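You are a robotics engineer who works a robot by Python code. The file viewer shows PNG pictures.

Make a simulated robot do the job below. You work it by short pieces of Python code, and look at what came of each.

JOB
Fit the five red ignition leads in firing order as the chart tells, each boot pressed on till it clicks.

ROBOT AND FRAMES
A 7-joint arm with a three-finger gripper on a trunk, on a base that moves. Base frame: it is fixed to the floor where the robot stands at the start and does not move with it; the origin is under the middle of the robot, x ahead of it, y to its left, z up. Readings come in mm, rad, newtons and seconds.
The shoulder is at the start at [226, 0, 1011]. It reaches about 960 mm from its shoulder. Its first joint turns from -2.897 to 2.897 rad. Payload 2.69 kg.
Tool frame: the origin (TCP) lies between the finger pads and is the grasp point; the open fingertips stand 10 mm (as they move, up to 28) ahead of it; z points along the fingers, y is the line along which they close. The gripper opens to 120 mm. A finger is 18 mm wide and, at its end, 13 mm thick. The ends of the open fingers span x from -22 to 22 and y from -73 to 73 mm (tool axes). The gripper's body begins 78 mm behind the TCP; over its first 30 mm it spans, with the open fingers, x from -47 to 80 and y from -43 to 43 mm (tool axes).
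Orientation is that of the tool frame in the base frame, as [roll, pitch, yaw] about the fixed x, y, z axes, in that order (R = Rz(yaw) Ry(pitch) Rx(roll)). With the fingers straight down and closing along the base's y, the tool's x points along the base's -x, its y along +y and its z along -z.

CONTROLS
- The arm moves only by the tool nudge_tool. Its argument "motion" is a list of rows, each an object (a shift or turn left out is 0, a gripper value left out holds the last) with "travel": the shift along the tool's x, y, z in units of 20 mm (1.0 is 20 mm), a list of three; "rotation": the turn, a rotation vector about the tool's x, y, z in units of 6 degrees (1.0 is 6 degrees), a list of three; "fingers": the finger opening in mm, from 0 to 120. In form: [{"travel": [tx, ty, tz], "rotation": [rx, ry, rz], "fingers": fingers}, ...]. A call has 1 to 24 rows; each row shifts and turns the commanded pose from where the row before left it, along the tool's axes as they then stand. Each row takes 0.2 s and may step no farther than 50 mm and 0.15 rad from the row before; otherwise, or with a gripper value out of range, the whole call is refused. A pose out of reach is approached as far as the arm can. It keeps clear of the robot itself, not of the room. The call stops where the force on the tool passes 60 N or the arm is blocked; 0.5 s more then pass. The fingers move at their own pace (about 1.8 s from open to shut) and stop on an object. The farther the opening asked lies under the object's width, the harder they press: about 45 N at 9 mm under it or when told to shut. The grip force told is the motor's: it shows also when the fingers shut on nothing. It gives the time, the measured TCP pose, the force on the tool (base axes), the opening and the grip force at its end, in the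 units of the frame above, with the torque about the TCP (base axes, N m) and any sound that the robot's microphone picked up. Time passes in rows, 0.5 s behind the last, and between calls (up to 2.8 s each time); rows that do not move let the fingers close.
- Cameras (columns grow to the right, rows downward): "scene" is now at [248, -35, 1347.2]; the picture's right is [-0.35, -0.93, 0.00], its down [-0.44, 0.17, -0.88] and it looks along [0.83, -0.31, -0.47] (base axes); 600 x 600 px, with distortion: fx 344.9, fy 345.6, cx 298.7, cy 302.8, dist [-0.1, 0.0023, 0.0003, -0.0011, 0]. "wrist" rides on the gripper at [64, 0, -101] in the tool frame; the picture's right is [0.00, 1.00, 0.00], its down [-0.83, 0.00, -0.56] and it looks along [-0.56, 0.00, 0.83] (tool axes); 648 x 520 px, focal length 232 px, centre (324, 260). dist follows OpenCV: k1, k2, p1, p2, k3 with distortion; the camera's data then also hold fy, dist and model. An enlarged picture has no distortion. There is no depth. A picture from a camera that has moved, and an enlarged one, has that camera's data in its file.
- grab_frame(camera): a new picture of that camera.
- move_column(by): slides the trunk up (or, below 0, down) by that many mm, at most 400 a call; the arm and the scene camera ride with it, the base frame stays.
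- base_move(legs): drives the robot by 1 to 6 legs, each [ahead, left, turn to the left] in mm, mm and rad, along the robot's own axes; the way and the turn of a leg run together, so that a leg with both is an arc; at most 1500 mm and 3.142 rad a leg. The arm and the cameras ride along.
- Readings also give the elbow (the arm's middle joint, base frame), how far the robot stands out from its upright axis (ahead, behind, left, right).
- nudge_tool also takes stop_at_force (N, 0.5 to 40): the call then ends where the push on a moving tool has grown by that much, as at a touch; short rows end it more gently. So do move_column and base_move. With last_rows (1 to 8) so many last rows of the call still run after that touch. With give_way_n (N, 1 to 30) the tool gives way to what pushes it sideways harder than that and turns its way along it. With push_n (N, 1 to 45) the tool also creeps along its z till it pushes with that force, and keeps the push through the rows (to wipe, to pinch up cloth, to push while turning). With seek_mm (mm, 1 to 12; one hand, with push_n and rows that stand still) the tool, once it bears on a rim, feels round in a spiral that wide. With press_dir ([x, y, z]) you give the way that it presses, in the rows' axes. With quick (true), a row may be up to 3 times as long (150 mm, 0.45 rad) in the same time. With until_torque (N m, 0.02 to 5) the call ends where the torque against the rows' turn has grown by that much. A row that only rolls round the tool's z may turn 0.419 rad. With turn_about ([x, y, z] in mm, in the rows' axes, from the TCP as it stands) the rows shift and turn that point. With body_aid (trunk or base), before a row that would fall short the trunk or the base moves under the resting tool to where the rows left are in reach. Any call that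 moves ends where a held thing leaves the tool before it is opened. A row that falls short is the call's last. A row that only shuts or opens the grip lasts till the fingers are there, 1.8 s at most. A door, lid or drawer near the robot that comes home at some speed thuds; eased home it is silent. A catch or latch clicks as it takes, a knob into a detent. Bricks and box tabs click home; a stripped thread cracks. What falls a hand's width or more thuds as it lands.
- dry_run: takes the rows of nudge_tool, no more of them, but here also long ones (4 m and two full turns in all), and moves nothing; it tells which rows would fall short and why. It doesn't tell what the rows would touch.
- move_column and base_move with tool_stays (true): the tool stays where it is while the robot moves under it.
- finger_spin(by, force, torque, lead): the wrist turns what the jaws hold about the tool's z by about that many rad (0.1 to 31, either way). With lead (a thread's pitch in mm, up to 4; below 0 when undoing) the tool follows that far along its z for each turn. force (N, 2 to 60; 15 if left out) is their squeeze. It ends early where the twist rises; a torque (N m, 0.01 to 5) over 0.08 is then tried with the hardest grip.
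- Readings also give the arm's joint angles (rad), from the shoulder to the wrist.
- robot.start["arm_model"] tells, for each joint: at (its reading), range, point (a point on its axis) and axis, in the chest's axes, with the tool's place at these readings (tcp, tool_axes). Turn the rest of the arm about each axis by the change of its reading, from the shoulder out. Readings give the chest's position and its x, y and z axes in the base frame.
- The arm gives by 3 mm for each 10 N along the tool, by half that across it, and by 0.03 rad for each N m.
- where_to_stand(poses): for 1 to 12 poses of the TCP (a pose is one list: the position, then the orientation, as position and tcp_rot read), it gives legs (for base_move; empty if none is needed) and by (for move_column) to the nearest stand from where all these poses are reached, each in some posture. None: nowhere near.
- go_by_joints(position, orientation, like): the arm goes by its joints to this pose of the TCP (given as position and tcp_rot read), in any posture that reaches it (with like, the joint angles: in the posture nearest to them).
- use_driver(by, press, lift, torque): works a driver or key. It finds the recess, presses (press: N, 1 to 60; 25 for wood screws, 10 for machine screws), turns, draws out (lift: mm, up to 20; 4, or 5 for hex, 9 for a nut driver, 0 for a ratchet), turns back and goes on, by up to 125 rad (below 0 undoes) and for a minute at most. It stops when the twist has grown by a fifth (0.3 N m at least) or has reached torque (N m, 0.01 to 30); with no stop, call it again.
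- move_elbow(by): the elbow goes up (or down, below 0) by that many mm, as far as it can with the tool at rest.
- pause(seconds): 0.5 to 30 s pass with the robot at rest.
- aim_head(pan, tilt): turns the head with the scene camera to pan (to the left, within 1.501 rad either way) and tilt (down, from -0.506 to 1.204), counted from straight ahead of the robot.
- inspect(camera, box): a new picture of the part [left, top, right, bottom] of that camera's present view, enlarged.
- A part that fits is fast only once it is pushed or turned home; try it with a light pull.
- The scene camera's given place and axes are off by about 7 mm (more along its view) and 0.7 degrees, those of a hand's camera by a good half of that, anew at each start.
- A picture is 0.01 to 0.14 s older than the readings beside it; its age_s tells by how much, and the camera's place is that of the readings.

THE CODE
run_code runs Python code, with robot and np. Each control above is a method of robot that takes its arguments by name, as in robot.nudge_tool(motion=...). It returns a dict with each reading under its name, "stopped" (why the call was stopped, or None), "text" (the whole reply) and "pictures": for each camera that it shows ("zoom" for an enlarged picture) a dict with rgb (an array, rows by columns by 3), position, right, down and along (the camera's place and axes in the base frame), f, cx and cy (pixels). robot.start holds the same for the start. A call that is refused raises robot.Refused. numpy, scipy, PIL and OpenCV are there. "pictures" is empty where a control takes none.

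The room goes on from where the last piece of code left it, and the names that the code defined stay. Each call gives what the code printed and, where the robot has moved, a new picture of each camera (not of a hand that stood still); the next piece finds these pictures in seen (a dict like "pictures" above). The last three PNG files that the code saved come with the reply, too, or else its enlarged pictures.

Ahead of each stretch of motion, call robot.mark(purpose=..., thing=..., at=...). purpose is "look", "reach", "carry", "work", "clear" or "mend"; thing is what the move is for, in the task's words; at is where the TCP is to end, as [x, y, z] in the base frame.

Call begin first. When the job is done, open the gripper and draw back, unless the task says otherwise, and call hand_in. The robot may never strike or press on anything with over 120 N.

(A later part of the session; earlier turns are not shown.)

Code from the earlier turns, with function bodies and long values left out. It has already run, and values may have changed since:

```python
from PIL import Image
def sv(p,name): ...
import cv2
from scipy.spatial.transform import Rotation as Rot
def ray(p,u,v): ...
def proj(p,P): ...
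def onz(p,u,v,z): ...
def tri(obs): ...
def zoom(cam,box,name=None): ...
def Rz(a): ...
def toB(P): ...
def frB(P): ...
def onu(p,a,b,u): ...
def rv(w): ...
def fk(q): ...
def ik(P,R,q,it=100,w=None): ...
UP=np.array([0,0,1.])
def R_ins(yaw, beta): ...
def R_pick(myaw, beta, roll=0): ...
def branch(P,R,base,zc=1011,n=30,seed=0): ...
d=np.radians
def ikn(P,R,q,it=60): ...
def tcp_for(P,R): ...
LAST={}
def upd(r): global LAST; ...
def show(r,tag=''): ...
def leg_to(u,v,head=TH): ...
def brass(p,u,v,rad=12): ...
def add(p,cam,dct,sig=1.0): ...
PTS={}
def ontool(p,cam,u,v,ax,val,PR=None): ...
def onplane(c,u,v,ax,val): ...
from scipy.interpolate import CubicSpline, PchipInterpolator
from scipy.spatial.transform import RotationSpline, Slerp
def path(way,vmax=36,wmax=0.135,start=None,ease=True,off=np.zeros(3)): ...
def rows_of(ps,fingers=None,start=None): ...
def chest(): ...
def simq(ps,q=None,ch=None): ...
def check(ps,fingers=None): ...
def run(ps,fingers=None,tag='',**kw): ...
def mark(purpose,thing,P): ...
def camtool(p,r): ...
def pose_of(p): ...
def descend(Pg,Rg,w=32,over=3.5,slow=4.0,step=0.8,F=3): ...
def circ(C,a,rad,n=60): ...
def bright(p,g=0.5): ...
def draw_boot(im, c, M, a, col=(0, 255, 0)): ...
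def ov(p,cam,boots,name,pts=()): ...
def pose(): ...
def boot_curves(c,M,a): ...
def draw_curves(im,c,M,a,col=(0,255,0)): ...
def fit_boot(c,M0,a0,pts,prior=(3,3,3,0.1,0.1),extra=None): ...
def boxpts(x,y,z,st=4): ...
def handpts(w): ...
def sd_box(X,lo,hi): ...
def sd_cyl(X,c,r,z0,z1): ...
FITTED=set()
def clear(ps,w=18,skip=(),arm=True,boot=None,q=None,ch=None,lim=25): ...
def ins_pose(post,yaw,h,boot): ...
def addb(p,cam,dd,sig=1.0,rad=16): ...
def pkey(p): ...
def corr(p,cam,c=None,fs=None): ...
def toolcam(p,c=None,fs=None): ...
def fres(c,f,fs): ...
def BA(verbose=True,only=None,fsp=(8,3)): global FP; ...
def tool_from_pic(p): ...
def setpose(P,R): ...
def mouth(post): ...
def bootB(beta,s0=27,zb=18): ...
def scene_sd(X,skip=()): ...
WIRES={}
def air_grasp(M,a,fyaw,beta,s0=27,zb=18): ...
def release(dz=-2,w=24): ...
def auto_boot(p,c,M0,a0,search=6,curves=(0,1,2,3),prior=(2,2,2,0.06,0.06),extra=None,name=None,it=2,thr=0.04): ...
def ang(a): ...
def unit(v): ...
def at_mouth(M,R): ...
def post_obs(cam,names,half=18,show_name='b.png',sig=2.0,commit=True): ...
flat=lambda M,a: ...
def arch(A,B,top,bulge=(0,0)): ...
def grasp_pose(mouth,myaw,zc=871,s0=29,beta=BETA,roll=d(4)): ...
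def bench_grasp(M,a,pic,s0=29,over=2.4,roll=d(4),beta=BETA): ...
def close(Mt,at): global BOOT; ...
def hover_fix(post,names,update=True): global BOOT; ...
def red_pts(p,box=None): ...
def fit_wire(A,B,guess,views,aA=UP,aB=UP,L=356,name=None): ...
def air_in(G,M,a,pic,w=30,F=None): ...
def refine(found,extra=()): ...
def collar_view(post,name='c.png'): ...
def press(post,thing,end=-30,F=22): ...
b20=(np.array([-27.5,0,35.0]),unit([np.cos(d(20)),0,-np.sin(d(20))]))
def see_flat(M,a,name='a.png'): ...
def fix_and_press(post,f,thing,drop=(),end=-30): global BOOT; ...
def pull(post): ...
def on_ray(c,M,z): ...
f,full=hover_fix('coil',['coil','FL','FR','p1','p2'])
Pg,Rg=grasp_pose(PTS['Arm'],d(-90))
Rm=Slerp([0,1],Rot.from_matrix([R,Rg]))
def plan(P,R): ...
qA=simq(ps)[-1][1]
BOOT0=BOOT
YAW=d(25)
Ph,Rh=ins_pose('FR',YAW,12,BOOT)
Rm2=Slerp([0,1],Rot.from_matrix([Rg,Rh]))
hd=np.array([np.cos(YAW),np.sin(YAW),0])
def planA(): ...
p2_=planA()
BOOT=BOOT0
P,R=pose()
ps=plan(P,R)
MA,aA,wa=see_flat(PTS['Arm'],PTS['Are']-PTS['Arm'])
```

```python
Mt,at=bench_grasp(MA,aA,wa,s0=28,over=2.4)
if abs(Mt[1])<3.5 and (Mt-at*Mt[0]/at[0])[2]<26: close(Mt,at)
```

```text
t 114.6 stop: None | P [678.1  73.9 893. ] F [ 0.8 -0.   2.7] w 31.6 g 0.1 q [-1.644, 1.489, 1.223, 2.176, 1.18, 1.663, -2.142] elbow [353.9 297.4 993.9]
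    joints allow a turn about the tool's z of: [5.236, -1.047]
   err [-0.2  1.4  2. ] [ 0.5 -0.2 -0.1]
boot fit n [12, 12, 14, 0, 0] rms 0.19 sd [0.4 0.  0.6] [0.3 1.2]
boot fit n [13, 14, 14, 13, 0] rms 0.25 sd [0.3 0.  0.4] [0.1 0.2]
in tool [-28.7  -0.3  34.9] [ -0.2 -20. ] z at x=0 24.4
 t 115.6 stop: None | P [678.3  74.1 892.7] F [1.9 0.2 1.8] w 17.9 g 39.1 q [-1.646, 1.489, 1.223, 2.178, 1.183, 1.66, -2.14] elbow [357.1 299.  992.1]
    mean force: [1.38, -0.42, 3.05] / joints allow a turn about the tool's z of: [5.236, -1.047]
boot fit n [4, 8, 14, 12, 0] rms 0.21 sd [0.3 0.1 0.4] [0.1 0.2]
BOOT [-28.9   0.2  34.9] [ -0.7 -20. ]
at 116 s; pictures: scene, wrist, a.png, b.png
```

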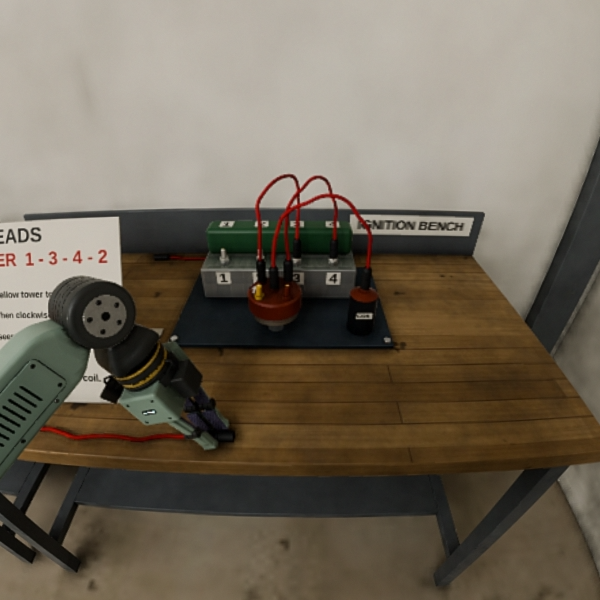

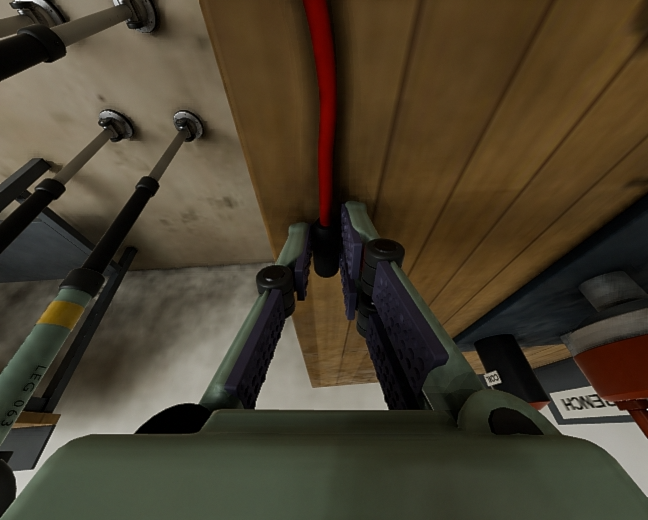

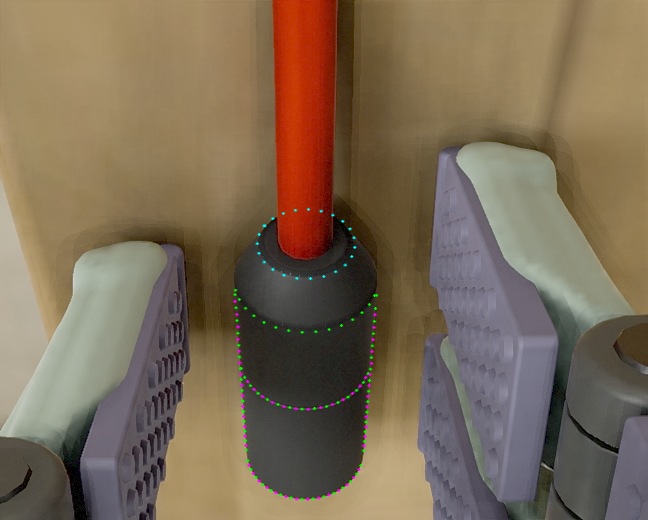

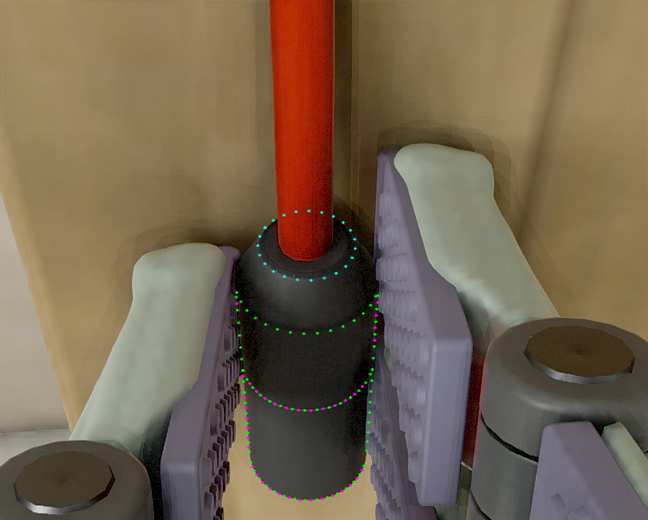

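```python
YAW=d(25);Ph,Rh=ins_pose('FR',YAW,12,BOOT);P,R=pose();Rm2=Slerp([0,1],Rot.from_matrix([R,Rh]));hd=np.array([np.cos(YAW),np.sin(YAW),0])
ps=path([at_mouth([681,22,890],Rm2(0.03).as_matrix()),at_mouth([715,-110,925],Rm2(0.3).as_matrix()),at_mouth([775,-165,952],Rm2(0.62).as_matrix()),at_mouth(PTS['FR']-hd*65+[0,-15,-8],Rm2(0.93).as_matrix()),at_mouth(PTS['FR']-hd*24+UP*12,Rh),(Ph,Rh)],vmax=28,wmax=0.12)
check(ps);clear(ps[2:],18,boot=BOOT)
dr=robot.dry_run(motion=rows_of(ps))['text'];assert 'every row is in reach' in dr
mark('carry','fourth lead boot to the front-right tower',ins_pose('FR',YAW,-21,BOOT)[0])
r=run(ps)
f,full=hover_fix('FR',['FR','FL','p1','p2']);collar_view('FR')
```

```text
20 rows; model ok True end q [-1.02  2.15  1.48  2.29  2.27  1.54 -1.87] elbow [ 536.  173. 1212.] wrist [ 684. -143. 1119.]
every row is in reach
clear: [(12.0, 'boot', 'FR', 17), (16.4, 'boot', 'w3', 17), (18.1, 'boot', 'CT', 17), (18.6, 'fing', 'w3', 17), (22.5, 'fing', 'FR', 17)]
  ik ok True min margin [1.35, 0.0, 1.09, 0.2, 0.59, 0.26, 0.52] end [-1.02, 2.15, 1.48, 2.29, 2.27, 1.54, -1.87] elbow [ 536.  173. 1212.]
 t 120.0 stop: None | P [ 885.1  -49.6 1035.9] F [ 1.1  0.4 -1.1] w 17.9 g 42.7 q [-0.99, 1.946, 1.401, 2.285, 2.372, 1.688, -1.731] elbow [ 560.2  195.4 1146.9]
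    joints allow a turn about the tool's z of: [4.887, -1.745]
   err [ 0.5  0.4 -2.8] [-0.1  0.3 -0.2]
FR not found [323.7 260.1]
FL pred [324. 260.] seen [321.7 262.5]
p1 pred [324.3 259.9] seen [324.2 262. ]
p2 pred [324.1 260.1] seen [324.3 261.7]
boot fit n [2, 8, 13, 12, 0] rms 0.28 sd [0.3 0.1 0.3] [0.2 0.2]
in hand now [-28.9   0.2  34.6] [ -0.9 -19.7] was [-28.9   0.2  34.9] [ -0.7 -20. ]
at 120 s; pictures: scene, wrist, b.png, a.png, c.png
```

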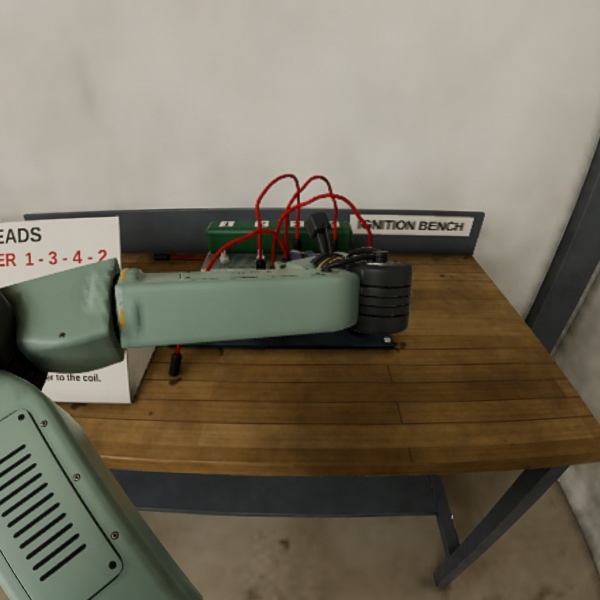

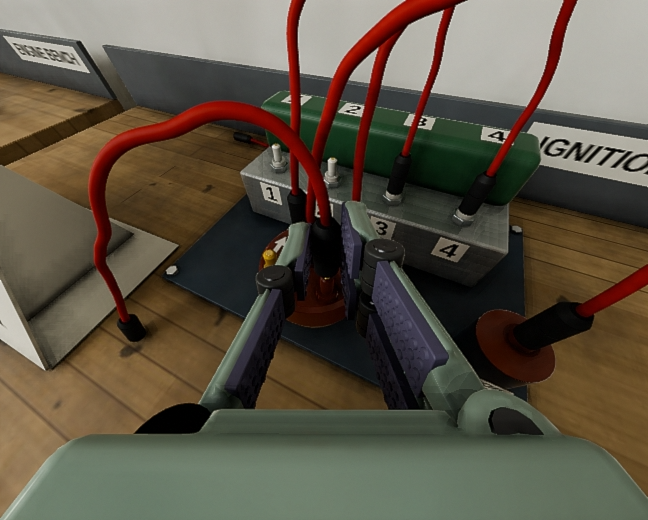

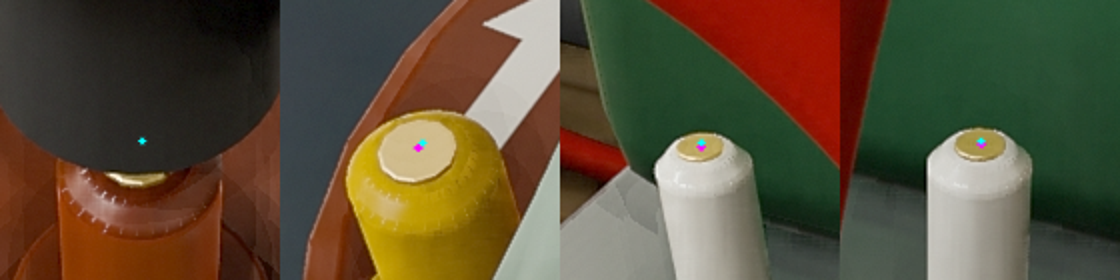

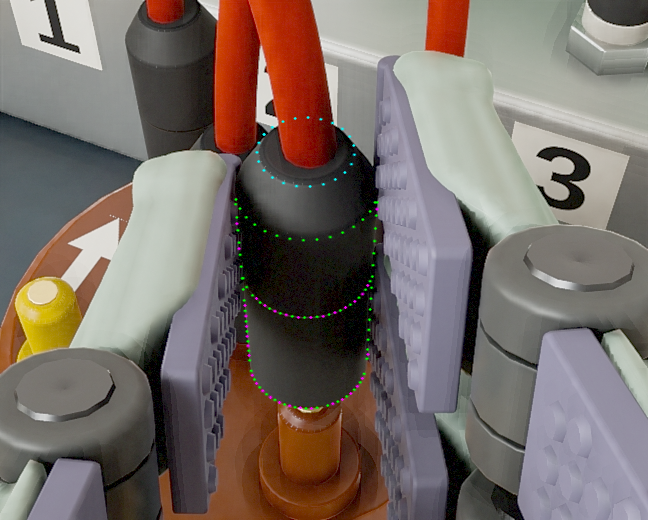

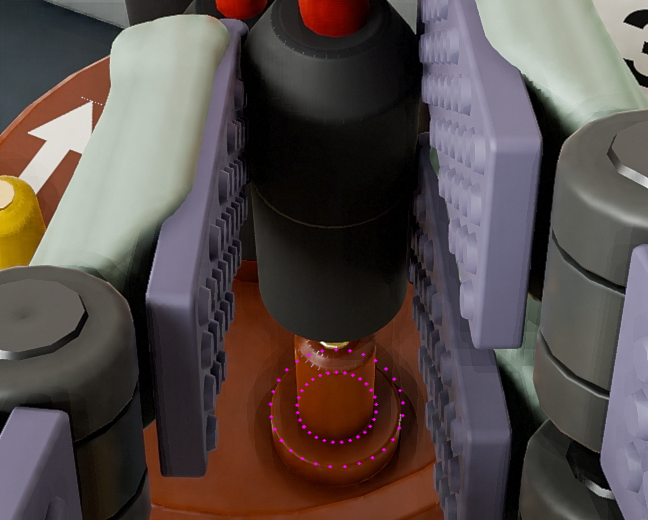

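```python
wb=zoom('wrist',[70,280,190,376]);Image.fromarray(bright(wb,0.6)).save('a.png');sb=zoom('scene',[120,320,220,420]);Image.fromarray(bright(sb,0.6)).save('b.png')
print(tri([(corr(seen['wrist'],'w'),125,320),(corr(seen['scene'],'s'),178,354)]),tri([(corr(seen['wrist'],'w'),135,333),(corr(seen['scene'],'s'),174,373)]))
c=corr(seen['wrist'],'w');print(onz(c,48,370,863),onz(c,180,246,863))
```

```text
(array([816.1, 147.9, 906.4]), [0.4, 0.4]) (array([808.9, 162. , 866.8]), [0.9, 0.9])
[740.6 219.  863. ] [931.9 217.5 863. ]
at 120 s; pictures: a.png, b.png
```

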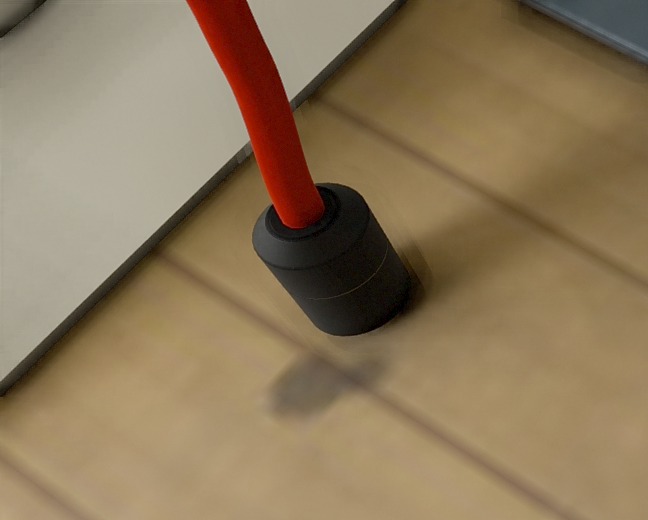

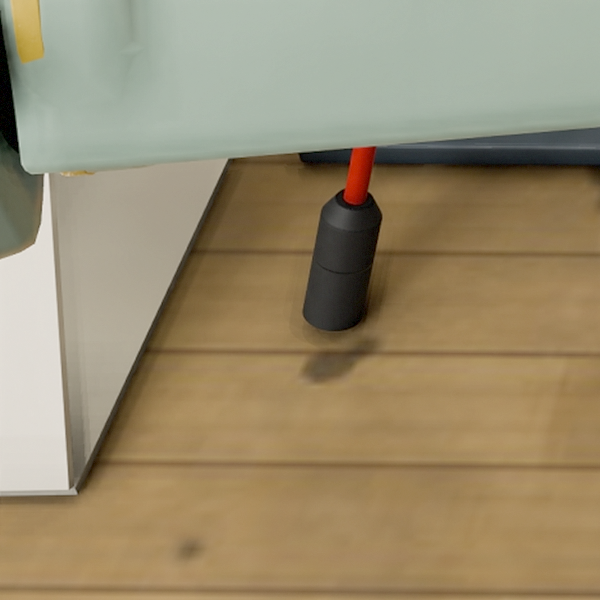

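```python
fix_and_press('FR',f,'press the boot on the front-right tower',end=-30)
wb=zoom('wrist',[40,270,160,366]);Image.fromarray(bright(wb,0.6)).save('b.png');sb=zoom('scene',[120,320,220,420]);Image.fromarray(bright(sb,0.6)).save('c.png')
```

```text
pe [ 0.2 -0.3  0.1  0.4 -0.2 -0.3] res [ 1.  -0.1 -0.4 -0.4 -0.7  0.2]
[ 885.9  -49.1 1036.4] [ 885.1  -49.6 1035.9] mouth-post [1.  0.7 9.6] [0.3 0.2]
 t 123.6 stop: None | P [ 884.2  -50.4 1005.1] F [-0.2 -2.7 15.7] w 17.9 g 42.3 q [-0.967, 1.913, 1.494, 2.32, 2.471, 1.705, -1.801] elbow [ 570.1  194.5 1135.6]
    joints allow a turn about the tool's z of: [4.887, -1.745] / heard: snap
   err [-0.4 -0.3  8.4] [ 0.1 -1.1  0.1]
(array([  0.3,  -0.3, -21.2]), array([-1.1, -0.1])) [-0.04, -0.31, -0.02]
 t 124.9 stop: None | P [ 885.5  -50.8 1005.3] F [-2.2 -1.2 -4.7] w 17.9 g 42.3 q [-0.97, 1.915, 1.475, 2.309, 2.435, 1.702, -1.78] elbow [ 565.8  196.2 1132.7]
    mean force: [-2.85, -0.37, -3.63] / joints allow a turn about the tool's z of: [4.887, -1.745]
   err [  1.3  -0.1 -10. ] [-0.2  1.5  0.1]
(array([  0.6,  -0.8, -21.6]), array([0.3, 0.2]))
at 125 s; pictures: scene, wrist, a.png, b.png, c.png
```

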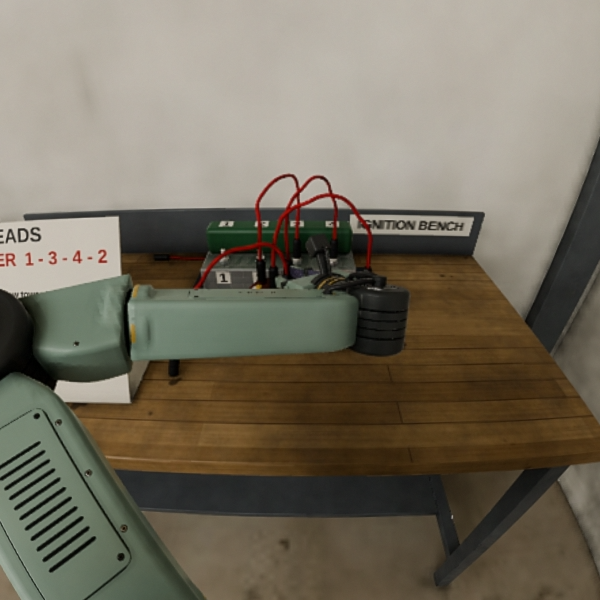

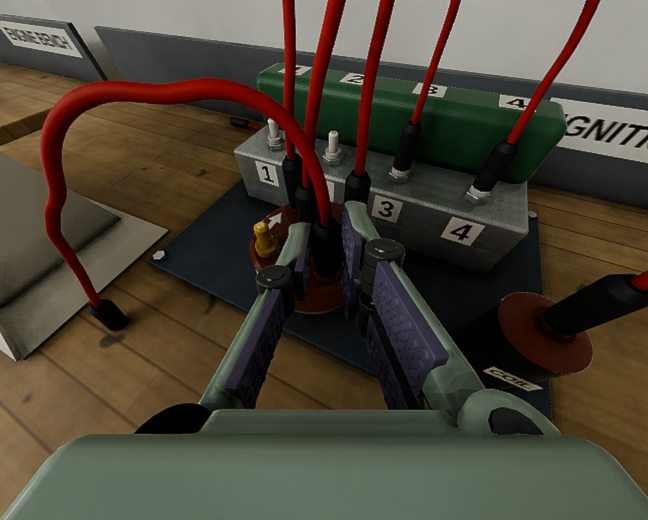

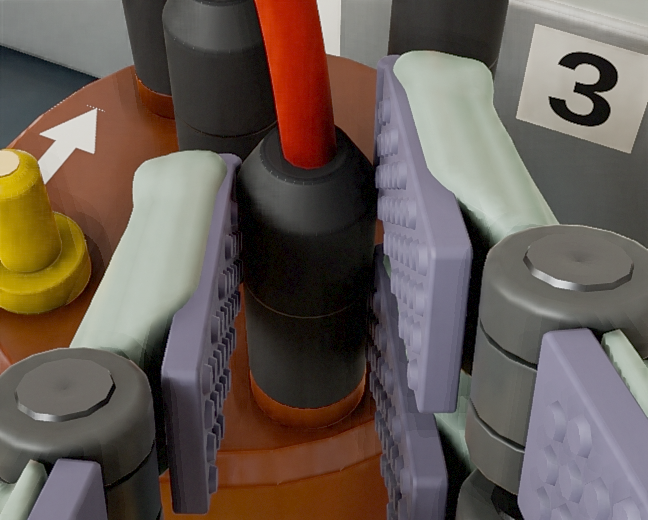

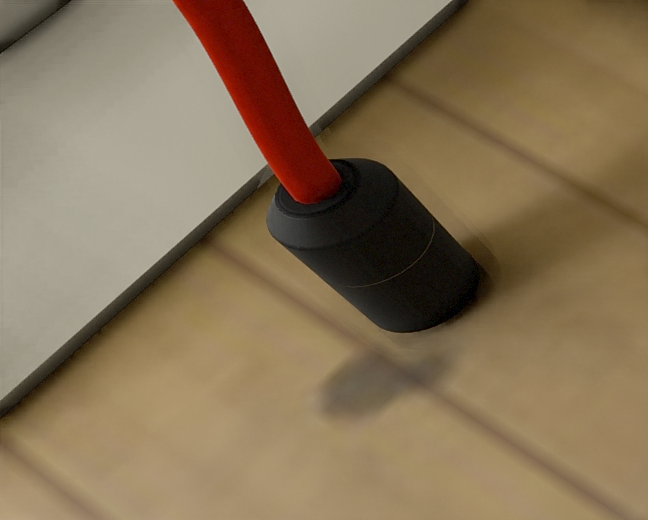

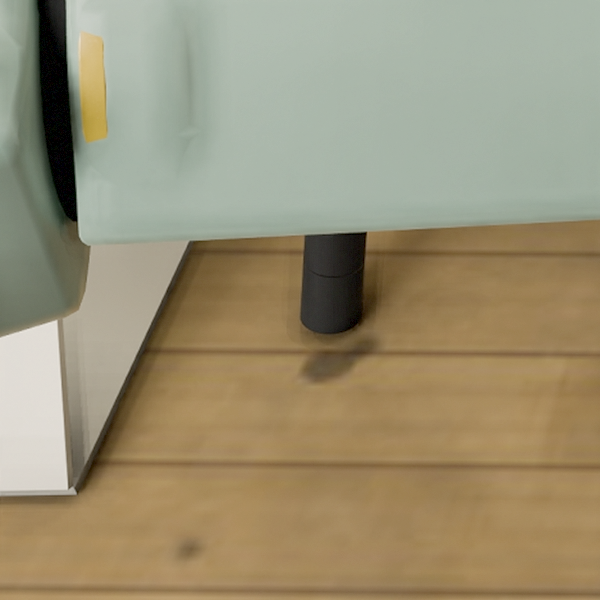

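```python
FITTED.add('FR')
cw,cs=corr(wb,'w'),corr(sb,'s')
Mm,e2=tri([(cw,425,287),(cs,331,312)]);print(Mm,e2)
M2,a2,e,sd=fit_boot(cw,Mm,unit([0.1,-0.2,0.97]),[(0,280,243),(0,370,321),(0,395,178),(0,470,256),(2,420,332),(2,465,308),(3,400,273),(3,365,286),(3,430,240),(4,350,240)],prior=(1.5,1.5,1.5,.2,.2));print(M2,a2*100,e)
M2,a2=auto_boot(wb,cw,M2,a2,search=4,prior=(1,1,1,.05,.05),name='a.png');print(M2,a2*100)
im=bright(sb,0.6);draw_curves(im,cs,M2,a2);Image.fromarray(im).save('b.png')
WIRES['w4']=(CubicSpline(np.linspace(0,1,7),[PTS['FR']+UP*23,[899,-25,1050],[878,25,1058],[848,90,1035],[825,130,990],[816,150,945],M2+44*a2])(np.linspace(0,1,80)),10)
Wf=seen['wrist'];im=bright(Wf,.8)
for k in WIRES:
  for x in proj(corr(Wf,'w'),WIRES[k][0]): cv2.circle(im,tuple((np.clip(x,-2000,2000)*16).astype(int)),16,(0,255,0),-1,cv2.LINE_AA,4)
Image.fromarray(im).save('c.png')
for be in (25,33):
  for y in(-10,10,30):
    g=air_grasp(M2,a2,d(y),d(be),s0=29,zb=19);print(be,y,g[1][:,2].round(2)*100,end=' ');clear([g,(g[0]-g[1][:,2]*45,g[1])],32,q=[-1.6,1.6,1.4,2.3,2,1.2,-1.3],lim=45,skip=['w4'])
for be in (25,33,40):
  for y in(-20,-28,-36):
    print(be,y,end=' ');clear([ins_pose('p2',d(y),h,bootB(d(be),29,19)) for h in (-21,16)],26,skip=['p2','w4'],q=[-1.2,1.6,1.4,1.6,1.3,0.6,0],lim=45)
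```

```text
[808.9 161.9 864.5] [0.2, 0.2]
[808.2 162.6 863. ] [ 16.  -19.8  96.7] [ 1.6  0.2 -1.7 -0.2 -0.5  0.1  0.8  0.4 -0.2 -0.4]
boot fit n [14, 14, 14, 11, 0] rms 0.28 sd [0.1 0.5 0.5] [0.2 0.3]
[808.3 163.6 862.4] [ 15.8 -21.4  96.4]
25 -10 [ 81.  -3. -58.] clear: [(0.7, 'fing', 'bench', 0), (21.7, 'fing', 'chart', 0)]
  ik ok True min margin [0.84, 0.5, 1.07, 0.16, 0.88, 1.27, 2.61] end [-2.03, 1.66, 1.43, 2.41, 1.84, 0.73, -0.32] elbow [ 224.  274. 1048.]
25 10 [ 82.  27. -51.] clear: [(-1.1, 'fing', 'bench', 0), (37.2, 'fing', 'chart', 0), (40.7, 'body', 'bench', 0), (44.0, 'fing', 'plate', 0)]
  ik ok False min margin [0.98, 0.47, 1.01, 0.0, 0.36, 0.91, 1.96] end [-1.88, 1.69, 1.47, 2.57, 2.41, 1.1, -1.04] elbow [ 275.  287. 1056.]
25 30 [ 71.  55. -43.] clear: [(-2.0, 'fing', 'bench', 0), (29.4, 'body', 'bench', 0), (37.6, 'fing', 'plate', 0), (44.2, 'fing', 'chart', 0)]
  ik ok False min margin [1.33, 0.35, 0.89, 0.0, 0.22, 0.4, 1.47] end [-1.54, 1.81, 1.59, 2.57, 2.57, 1.61, -1.53] elbow [ 397.  284. 1094.]
33 -10 [ 73.   0. -68.] clear: [(1.8, 'fing', 'bench', 0), (23.4, 'fing', 'chart', 0)]
  ik ok True min margin [0.93, 0.47, 1.12, 0.21, 1.0, 1.09, 2.63] end [-1.93, 1.7, 1.35, 2.35, 1.74, 0.92, -0.33] elbow [ 257.  282. 1062.]
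33 10 [ 73.  28. -62.] clear: [(-0.2, 'fing', 'bench', 0), (38.1, 'fing', 'chart', 0), (41.1, 'fing', 'plate', 0)]
  ik ok True min margin [1.06, 0.41, 1.07, 0.05, 0.59, 0.82, 2.01] end [-1.8, 1.76, 1.38, 2.51, 2.17, 1.18, -0.99] elbow [ 304.  288. 1083.]
33 30 [ 64.  54. -55.] clear: [(-1.4, 'fing', 'bench', 0), (35.8, 'fing', 'plate', 0), (44.2, 'fing', 'chart', 0)]
  ik ok True min margin [1.35, 0.3, 0.97, 0.04, 0.45, 0.43, 1.51] end [-1.52, 1.87, 1.49, 2.53, 2.31, 1.58, -1.49] elbow [ 404.  277. 1116.]
25 -20 clear: [(-2.8, 'body', 'w1', 0), (-1.1, 'body', 'RL', 0), (2.0, 'fing', 'w1', 0), (2.9, 'fing', 'RL', 0), (17.3, 'fing', 'cover', 0), (20.2, 'fing', 'block', 0), (21.4, 'cam', 'w1', 0), (27.3, 'body', 'w3', 0), (28.5, 'body', 'CT', 0)]
  ik ok True min margin [1.67, 0.3, 0.99, 0.87, 1.2, 1.53, 2.62] end [-1.19, 1.87, 1.52, 1.66, 1.55, 0.48, -0.31] elbow [ 511.  241. 1116.]
25 -28 clear: [(9.5, 'body', 'w1', 0), (12.4, 'body', 'RL', 0), (13.3, 'wrist', 'chart', 0), (14.5, 'fing', 'cover', 0), (14.6, 'fing', 'w1', 0), (14.8, 'fing', 'RL', 0), (20.2, 'fing', 'block', 0), (33.6, 'cam', 'w1', 0), (37.4, 'fing', 'cap', 0)]
  ik ok True min margin [1.69, 0.47, 1.13, 0.97, 1.46, 1.38, 2.91] end [-1.16, 1.7, 1.38, 1.57, 1.36, 0.63, 0.09] elbow [ 523.  249. 1061.]
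25 -36 clear: [(-12.1, 'wrist', 'chart', 1), (10.1, 'fore', 'chart', 0), (12.1, 'fing', 'cover', 0), (20.2, 'fing', 'block', 0), (20.8, 'body', 'w1', 0), (26.2, 'fing', 'w1', 1), (26.6, 'body', 'RL', 0), (26.9, 'fing', 'RL', 0), (33.8, 'fing', 'p1', 0)]
  ik ok True min margin [1.73, 0.56, 1.25, 1.08, 1.62, 1.23, 2.6] end [-1.11, 1.6, 1.28, 1.46, 1.21, 0.78, 0.39] elbow [ 539.  243. 1030.]
33 -20 clear: [(-2.9, 'body', 'w1', 0), (0.9, 'body', 'RL', 0), (2.0, 'fing', 'w1', 0), (6.0, 'fing', 'RL', 0), (16.8, 'fing', 'cover', 0), (20.7, 'fing', 'block', 0), (21.8, 'cam', 'w1', 0), (27.6, 'body', 'w3', 0), (28.6, 'flange', 'w1', 0)]
  ik ok True min margin [1.72, 0.28, 1.02, 0.95, 1.38, 1.34, 2.76] end [-1.13, 1.89, 1.49, 1.57, 1.42, 0.66, -0.2] elbow [ 527.  229. 1125.]
33 -28 clear: [(9.6, 'body', 'w1', 0), (14.0, 'fing', 'cover', 0), (14.1, 'body', 'RL', 0), (14.6, 'fing', 'w1', 0), (18.1, 'fing', 'RL', 0), (20.7, 'fing', 'block', 0), (21.2, 'wrist', 'chart', 0), (33.6, 'cam', 'w1', 0), (38.7, 'fing', 'p3', 0)]
  ik ok True min margin [1.74, 0.4, 1.13, 1.04, 1.52, 1.23, 2.9] end [-1.11, 1.77, 1.38, 1.49, 1.3, 0.78, 0.1] elbow [ 538.  235. 1086.]
33 -36 clear: [(-1.2, 'wrist', 'chart', 0), (11.6, 'fing', 'cover', 0), (19.4, 'body', 'w1', 1), (20.5, 'fore', 'chart', 0), (20.7, 'fing', 'block', 0), (25.2, 'fing', 'w1', 1), (27.1, 'body', 'RL', 0), (27.7, 'fing', 'RL', 0), (37.6, 'fing', 'p1', 0)]
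  ik ok True min margin [1.78, 0.47, 1.22, 1.15, 1.64, 1.11, 2.64] end [-1.07, 1.69, 1.31, 1.38, 1.19, 0.9, 0.35] elbow [ 552.  231. 1062.]
40 -20 clear: [(-2.7, 'body', 'w1', 0), (2.1, 'body', 'RL', 0), (2.3, 'fing', 'w1', 0), (9.9, 'fing', 'RL', 0), (16.5, 'fing', 'cover', 0), (20.4, 'flange', 'w1', 0), (21.5, 'fing', 'block', 0), (22.5, 'cam', 'w1', 0), (28.4, 'body', 'w3', 0)]
  ik ok True min margin [1.78, 0.25, 1.04, 1.04, 1.47, 1.19, 2.83] end [-1.07, 1.92, 1.48, 1.48, 1.34, 0.82, -0.14] elbow [ 543.  214. 1135.]
40 -28 clear: [(9.6, 'body', 'w1', 0), (13.7, 'fing', 'cover', 0), (14.6, 'fing', 'w1', 0), (14.7, 'body', 'RL', 0), (19.7, 'fing', 'RL', 0), (21.5, 'fing', 'block', 0), (31.4, 'wrist', 'chart', 0), (32.3, 'flange', 'w1', 0), (33.6, 'cam', 'w1', 0)]
  ik ok True min margin [1.8, 0.34, 1.13, 1.12, 1.56, 1.09, 2.89] end [-1.05, 1.83, 1.4, 1.4, 1.26, 0.91, 0.11] elbow [ 553.  219. 1106.]
40 -36 clear: [(11.3, 'wrist', 'chart', 0), (11.4, 'fing', 'cover', 0), (18.9, 'body', 'w1', 1), (21.5, 'fing', 'block', 0), (24.1, 'fing', 'w1', 1), (27.9, 'body', 'RL', 0), (30.6, 'fore', 'chart', 0), (30.7, 'fing', 'RL', 0), (37.1, 'fing', 'p3', 0)]
  ik ok True min margin [1.83, 0.4, 1.19, 1.22, 1.66, 0.99, 2.66] end [-1.01, 1.76, 1.33, 1.29, 1.17, 1.01, 0.34] elbow [ 566.  215. 1086.]
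at 125 s; pictures: a.png, b.png, c.png
```

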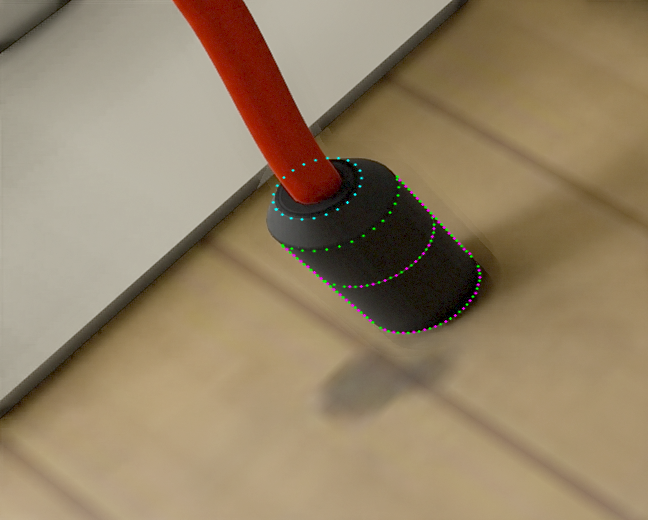

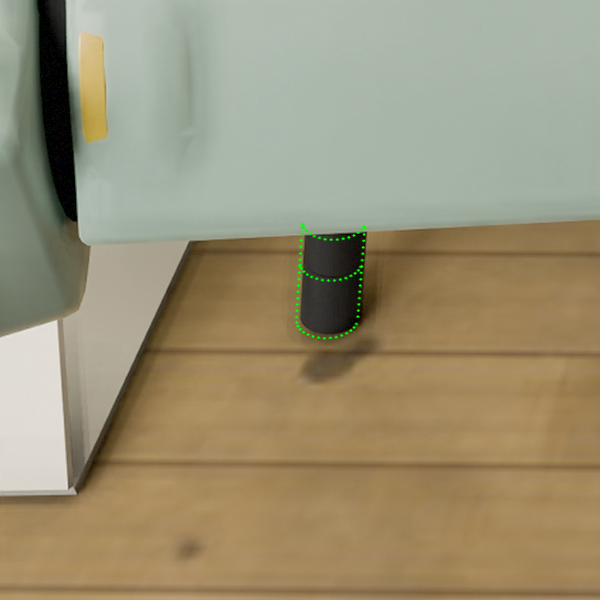

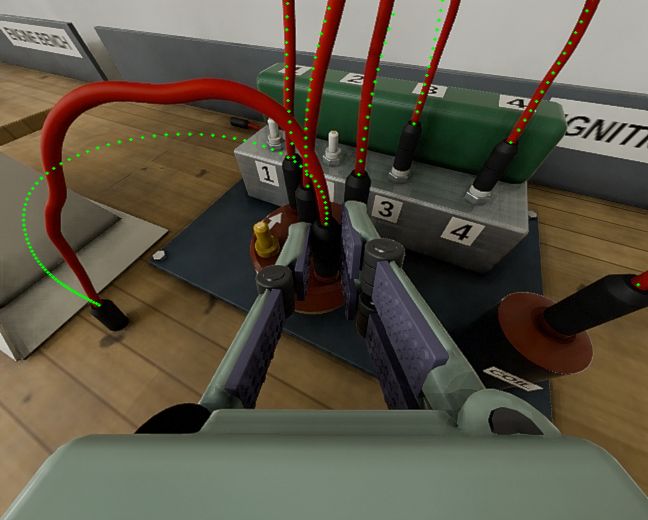

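```python
M2=np.array([808.8,162.3,864.3]);a2=unit([.158,-.212,.964])
def trace(c,uv,A,B):
    n=unit(np.cross(B-A,UP));out=[]
    for u,v in uv:
        o,dd=ray(c,u,v);out.append(o+dd*((A-o)@n)/(dd@n))
    return np.array(out)
def densify(X,n=90):
    s_=np.r_[0,np.cumsum(np.linalg.norm(np.diff(X,axis=0),axis=1))];print('length',s_[-1].round());return CubicSpline(s_,X)(np.linspace(0,s_[-1],n))
T=trace(corr(Wf,'w'),[(312,165),(270,108),(210,90),(140,94),(80,100),(52,145),(53,215),(75,265)],PTS['FR'],M2+44*a2);print(T.round())
WIRES['w4']=(densify(np.vstack([PTS['FR']+UP*23,T,M2+44*a2])),8)
G2=air_grasp(M2,a2,d(0),d(40),s0=31,zb=18.5);pre=(G2[0]-G2[1][:,2]*46,G2[1])
P,R=pose();Rm=Slerp([0,1],Rot.from_matrix([R,pre[1]]))
def plan(P,R): return path([(P-R[:,2]*35+UP*3,R),(np.array([800,-30,1012.]),Rm(0.3).as_matrix()),(np.array([758,85,975.]),Rm(0.8).as_matrix()),pre],vmax=30,wmax=0.125)
ps=plan(P,R);check(ps);clear(ps[1:],26,lim=40);clear(ps[4:],32,lim=40)
qq=simq(ps)[-1][1];clear([G2],30,q=qq,lim=50)
BOOT0=BOOT;BOOT=bootB(d(40),31,18.5)
YAW=d(-28);Ph,Rh=ins_pose('p2',YAW,18,BOOT);Rm2=Slerp([0,1],Rot.from_matrix([G2[1],Rh]))
def planB(start=None): return path([at_mouth([812,155,900],Rm2(0.1).as_matrix()),at_mouth([865,125,975],Rm2(0.45).as_matrix()),at_mouth([965,85,1008],Rm2(0.8).as_matrix()),at_mouth([1030,42,1010],Rh),(Ph,Rh)],vmax=26,wmax=0.12,start=start)
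pb=planB(G2);clear(pb[1:],18,boot=BOOT,q=qq,skip=['w4'],lim=45)
BOOT=BOOT0
```

```text
[[ 903.  -35. 1046.]
 [ 897.  -22. 1069.]
 [ 889.   -5. 1074.]
 [ 879.   17. 1073.]
 [ 869.   37. 1072.]
 [ 859.   60. 1056.]
 [ 843.   94. 1018.]
 [ 830.  121.  971.]]
length 341.0
12 rows; model ok False end q [-1.76  1.63  1.25  2.37  1.88  1.28 -0.61] elbow [ 317.  295. 1042.] wrist [ 617.  107. 1116.]
would fall short: row 6 (row 6: joint 4 at its end (1 is at the shoulder); short by 11.0 mm and 0.017 rad; another posture of the arm reaches the last pose; with body_aid the robot looks for a place from which the rows are in reach)
clear: [(9.3, 'fing', 'w4', 10), (26.8, 'fing', 'FR', 0)]
  ik ok False min margin [1.11, 0.22, 1.18, 0.0, 0.52, 0.23, 1.22] end [-1.76, 1.63, 1.25, 2.37, 1.88, 1.28, -0.61] elbow [ 317.  295. 1042.]
clear: [(10.4, 'fing', 'w4', 7), (37.8, 'fing', 'chart', 7), (39.4, 'fing', 'bench', 7)]
  ik ok False min margin [1.09, 0.26, 1.3, 0.0, 0.76, 0.44, 1.49] end [-1.77, 1.68, 1.27, 2.37, 1.86, 1.24, -0.62] elbow [ 312.  293. 1058.]
clear: [(2.6, 'fing', 'w4', 0), (5.7, 'fing', 'bench', 0), (28.6, 'cam', 'w4', 0), (33.7, 'fing', 'chart', 0), (43.9, 'fing', 'plate', 0)]
  ik ok True min margin [1.17, 0.57, 1.21, 0.26, 0.88, 0.77, 2.39] end [-1.69, 1.6, 1.36, 2.31, 1.99, 1.24, -0.61] elbow [ 340.  297. 1026.]
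clear: [(9.7, 'body', 'w1', 14), (14.7, 'fing', 'w1', 14), (18.0, 'boot', 'p2', 14), (24.0, 'fing', 'cover', 14), (27.7, 'boot', 'cover', 14), (28.5, 'fing', 'p2', 14), (33.9, 'cam', 'w1', 14), (37.4, 'fing', 'RL', 10), (38.8, 'boot', 'bench', 0)]
  ik ok True min margin [1.17, 0.5, 1.3, 0.29, 1.0, 0.77, 2.47] end [-0.99, 1.65, 1.17, 1.39, 1.5, 1.11, 0.07] elbow [ 573.  217. 1051.]
at 125 s; pictures: scene, wrist
```

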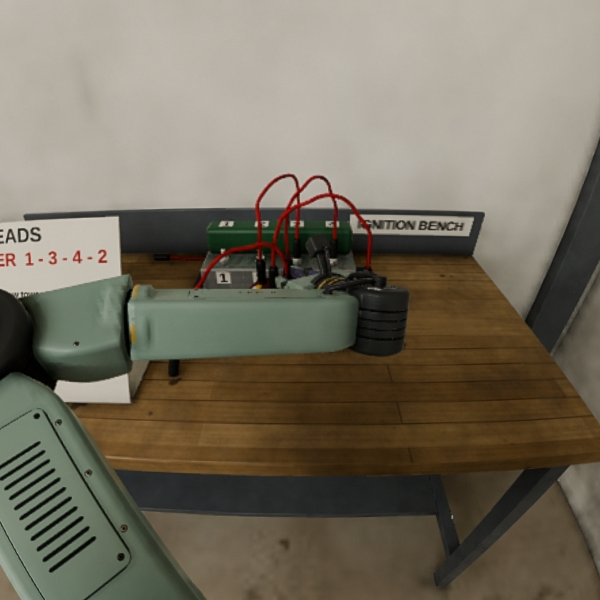

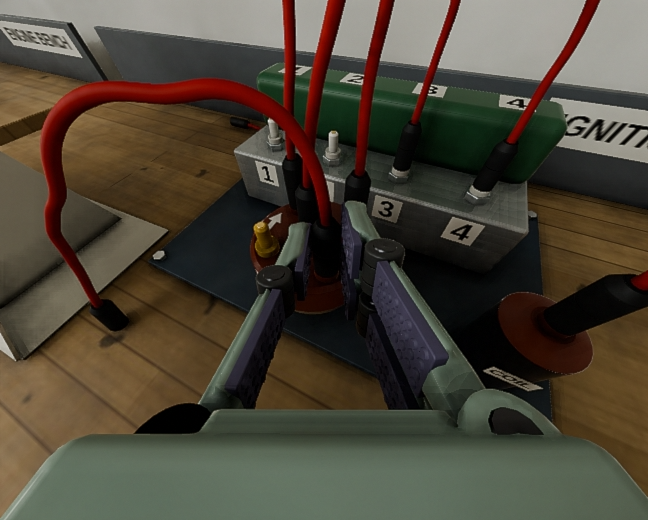

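```python
def plan(P,R): return path([(P-R[:,2]*32+UP*3,Rm(0.05).as_matrix()),(np.array([818,-25,1018.]),Rm(0.65).as_matrix()),(np.array([782,80,985.]),Rm(0.95).as_matrix()),pre],vmax=30,wmax=0.125)
P,R=pose();ps=plan(P,R);check(ps);clear(ps[1:],26,lim=40);clear(ps[4:],32,lim=40)
assert 'every row is in reach' in robot.dry_run(motion=rows_of(ps))['text']
mark('clear','fourth lead boot on the front-right tower',P-R[:,2]*32)
release(-2,26)
P,R=pose();ps=plan(P,R)
mark('reach','fourth lead, free boot',G2[0])
r=run(ps,[26,26,26]+[30]*(len(ps)-3))
wa=zoom('wrist',[260,160,400,272]);c=corr(wa,'w')
Mb,ab=auto_boot(wa,c,M2,a2,search=12,curves=(0,1,2),prior=(2,2,2,.05,.05))
Mb,ab=auto_boot(wa,c,Mb,ab,search=4,prior=(2,2,2,.05,.05),name='a.png');print(Mb,ab*100)
```

```text
13 rows; model ok True end q [-1.74  1.59  1.23  2.37  1.89  1.32 -0.59] elbow [ 322.  296. 1029.] wrist [ 617.  107. 1116.]
every row is in reach
clear: [(9.3, 'fing', 'w4', 11), (23.7, 'fing', 'FR', 0), (39.2, 'fing', 'cap', 0)]
  ik ok True min margin [1.12, 0.23, 1.2, 0.15, 0.56, 0.28, 1.27] end [-1.74, 1.59, 1.23, 2.37, 1.89, 1.32, -0.59] elbow [ 321.  296. 1029.]
clear: [(10.4, 'fing', 'w4', 8), (37.8, 'fing', 'chart', 8), (39.4, 'fing', 'bench', 8), (39.9, 'fing', 'FR', 0)]
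  ik ok True min margin [1.1, 0.23, 1.31, 0.15, 0.9, 0.51, 1.67] end [-1.76, 1.64, 1.25, 2.37, 1.87, 1.27, -0.61] elbow [ 316.  295. 1046.]
release t 125.6 stop: None | P [ 887.   -49.1 1004.6] F [-0.3 -0.2 -0.4] w 25.5 g 0.1 q [-0.972, 1.911, 1.478, 2.307, 2.44, 1.698, -1.78] elbow [ 570.9  197.8 1131.7]
    joints allow a turn about the tool's z of: [4.887, -1.745]
 t 128.6 stop: None | P [770.7 144.5 945. ] F [ 0.1 -0.5 -0.1] w 29.8 g 0.0 q [-1.738, 1.597, 1.223, 2.379, 1.894, 1.332, -0.609] elbow [ 322.1  298.7 1028.7]
    joints allow a turn about the tool's z of: [2.793, -2.618]
   err [-0.8 -0.7  3.2] [ 0.4 -0.3  0.2]
boot fit n [9, 14, 14, 0, 0] rms 0.19 sd [0.3 0.3 1.1] [1.4 0.2]
boot fit n [10, 14, 14, 10, 0] rms 0.2 sd [0.2 0.2 0.8] [0.3 0.2]
[809.3 163.9 862.3] [ 15.3 -20.6  96.6]
at 129 s; pictures: scene, wrist, a.png
```

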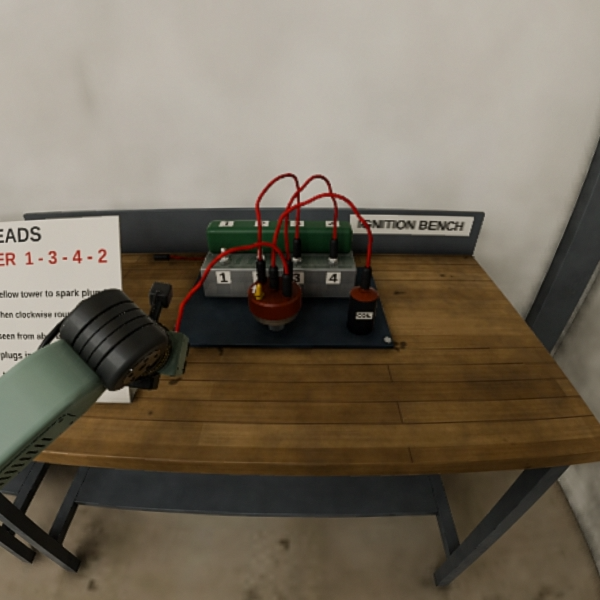

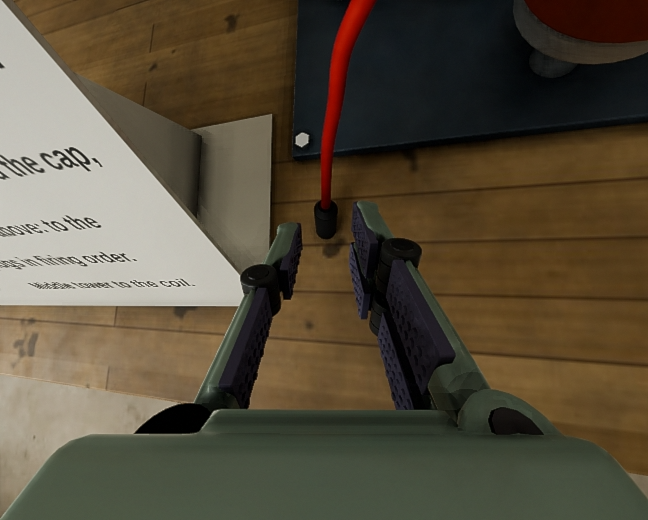

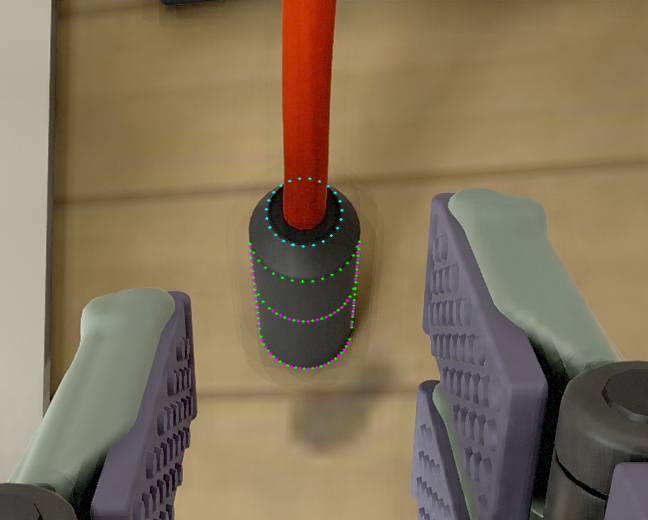

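```python
Mb=on_ray(c,Mb,863.8);print(Mb)
G2=air_grasp(Mb+UP*1.2,ab,d(0),d(40),s0=31,zb=18);clear([G2],30,skip=['w4'])
Mt,at=air_in(G2,Mb,ab,wa,w=30,F=6)
if abs(Mt[1])<3.5 and np.linalg.norm(LAST['contact_force'])<4 and (Mt-at*Mt[0]/at[0])[2]<21.5: close(Mt,at)
```

```text
[808.9 163.6 863.8]
clear: [(6.2, 'fing', 'bench', 0)]
  ik ok True min margin [1.18, 0.61, 1.23, 0.26, 0.86, 0.73, 2.41] end [-1.68, 1.55, 1.34, 2.31, 2.0, 1.27, -0.59] elbow [ 343.  300. 1011.]
 t 131.0 stop: None | P [803.1 155.3 904.7] F [ 0.7  1.2 -0.6] w 29.8 g 0.0 q [-1.686, 1.543, 1.346, 2.306, 2.007, 1.271, -0.586] elbow [ 341.   302.2 1007.7]
    joints allow a turn about the tool's z of: [2.269, -2.967]
   err [ 1.3  0.9 -3.5] [-0.1  0.1 -0.1]
boot fit n [2, 14, 10, 0, 0] rms 0.13 sd [1.  0.1 1.4] [0.3 0.9]
boot fit n [11, 14, 14, 8, 0] rms 0.2 sd [0.3 0.  0.4] [0.1 0.2]
in tool [-23.1   0.1  36. ] [  0.2 -40. ] expected [-23.1   0.3  35.2] [  0.1 -40.1] z at x=0 16.5
 t 132.0 stop: None | P [802.4 155.  905.1] F [0.  0.4 1.3] w 17.5 g 39.9 q [-1.686, 1.543, 1.344, 2.306, 2.005, 1.271, -0.588] elbow [ 341.   302.2 1007.7]
    mean force: [0.19, 0.09, 0.46] / joints allow a turn about the tool's z of: [2.269, -2.967]
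boot fit n [6, 6, 14, 8, 0] rms 0.34 sd [0.3 0.1 0.4] [0.2 0.2]
BOOT [-23.4  -0.1  36. ] [ -0.4 -40.1]
at 132 s; pictures: scene, wrist, a.png, b.png
```

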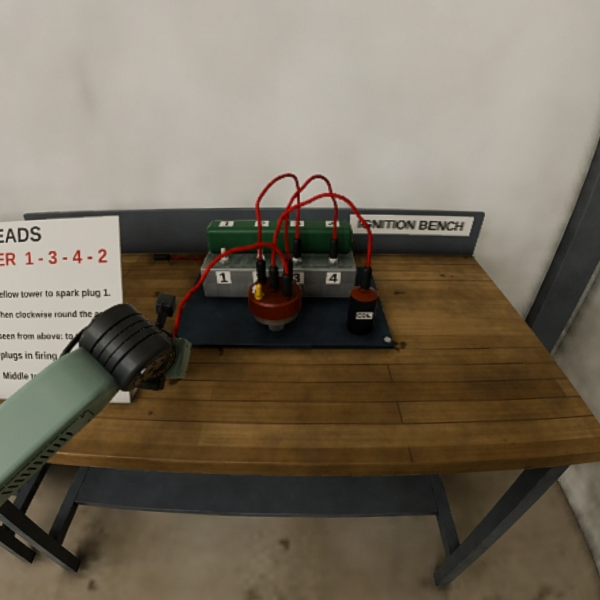

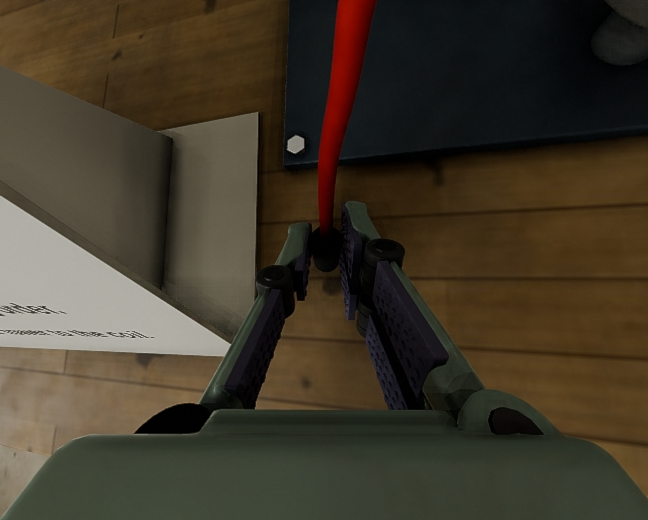

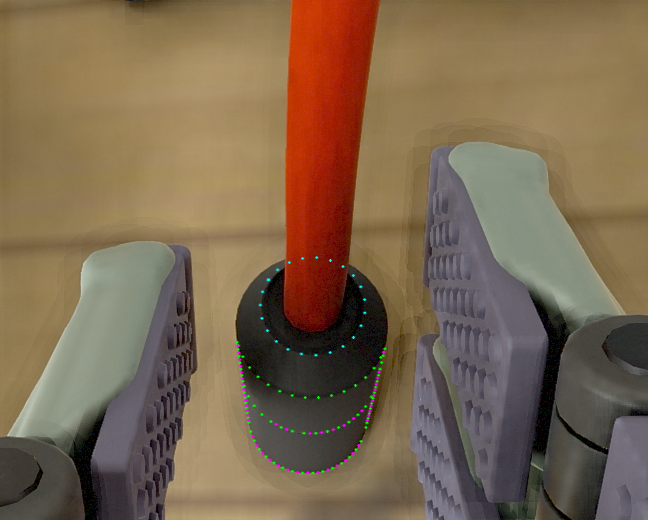

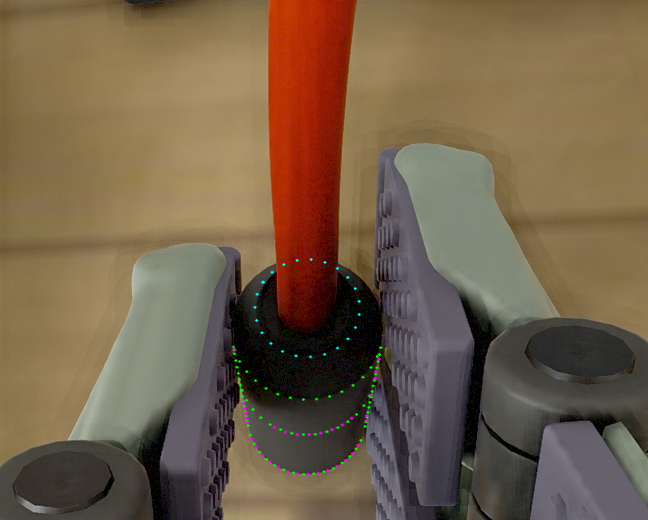

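```python
WIRES.pop('w4',None)
YAW=d(-29);Ph,Rh=ins_pose('p2',YAW,18,BOOT);P,R=pose();Rm2=Slerp([0,1],Rot.from_matrix([R,Rh]))
ps=path([at_mouth([812,156,900],Rm2(0.1).as_matrix()),at_mouth([865,130,975],Rm2(0.45).as_matrix()),at_mouth([965,92,1008],Rm2(0.8).as_matrix()),at_mouth([1030,44,1010],Rh),(Ph,Rh)],vmax=22,wmax=0.11)
check(ps);clear(ps[1:],18,boot=BOOT,lim=45)
assert 'every row is in reach' in robot.dry_run(motion=rows_of(ps))['text']
mark('carry','fourth lead boot to spark plug 2',ins_pose('p2',YAW,-21,BOOT)[0])
r=run(ps)
f,full=hover_fix('p2',['p1']);collar_view('p2')
```

```text
18 rows; model ok True end q [-0.97  1.63  1.15  1.37  1.52  1.13  0.1 ] elbow [ 578.  215. 1044.] wrist [ 893.  116. 1191.]
every row is in reach
clear: [(10.5, 'body', 'w1', 16), (15.7, 'fing', 'w1', 16), (18.0, 'boot', 'p2', 16), (21.6, 'fing', 'cover', 16), (26.4, 'fing', 'p2', 16), (27.7, 'boot', 'cover', 16), (34.0, 'boot', 'bench', 0), (34.5, 'cam', 'w1', 16), (38.0, 'fing', 'bench', 0)]
  ik ok True min margin [1.18, 0.53, 1.31, 0.29, 0.97, 0.74, 2.48] end [-0.97, 1.63, 1.15, 1.37, 1.52, 1.13, 0.1] elbow [ 578.  216. 1044.]
 t 136.1 stop: None | P [1048.8   26.2 1039.8] F [ 0.4 -0.3  0.3] w 17.5 g 42.0 q [-0.977, 1.625, 1.148, 1.388, 1.518, 1.121, 0.098] elbow [ 578.1  216.1 1042.1]
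    joints allow a turn about the tool's z of: [2.793, -3.142]
   err [-1.3 -2.6  0.3] [-0.1 -0.3 -0.2]
p1 pred [323.9 260. ] seen [319.9 258.2]
boot fit n [4, 8, 14, 8, 0] rms 0.27 sd [0.3 0.1 0.3] [0.2 0.2]
in hand now [-23.6  -0.1  36.3] [ -0.3 -39.9] was [-23.4  -0.1  36. ] [ -0.4 -40.1]
at 136 s; pictures: scene, wrist, b.png, a.png, c.png
```

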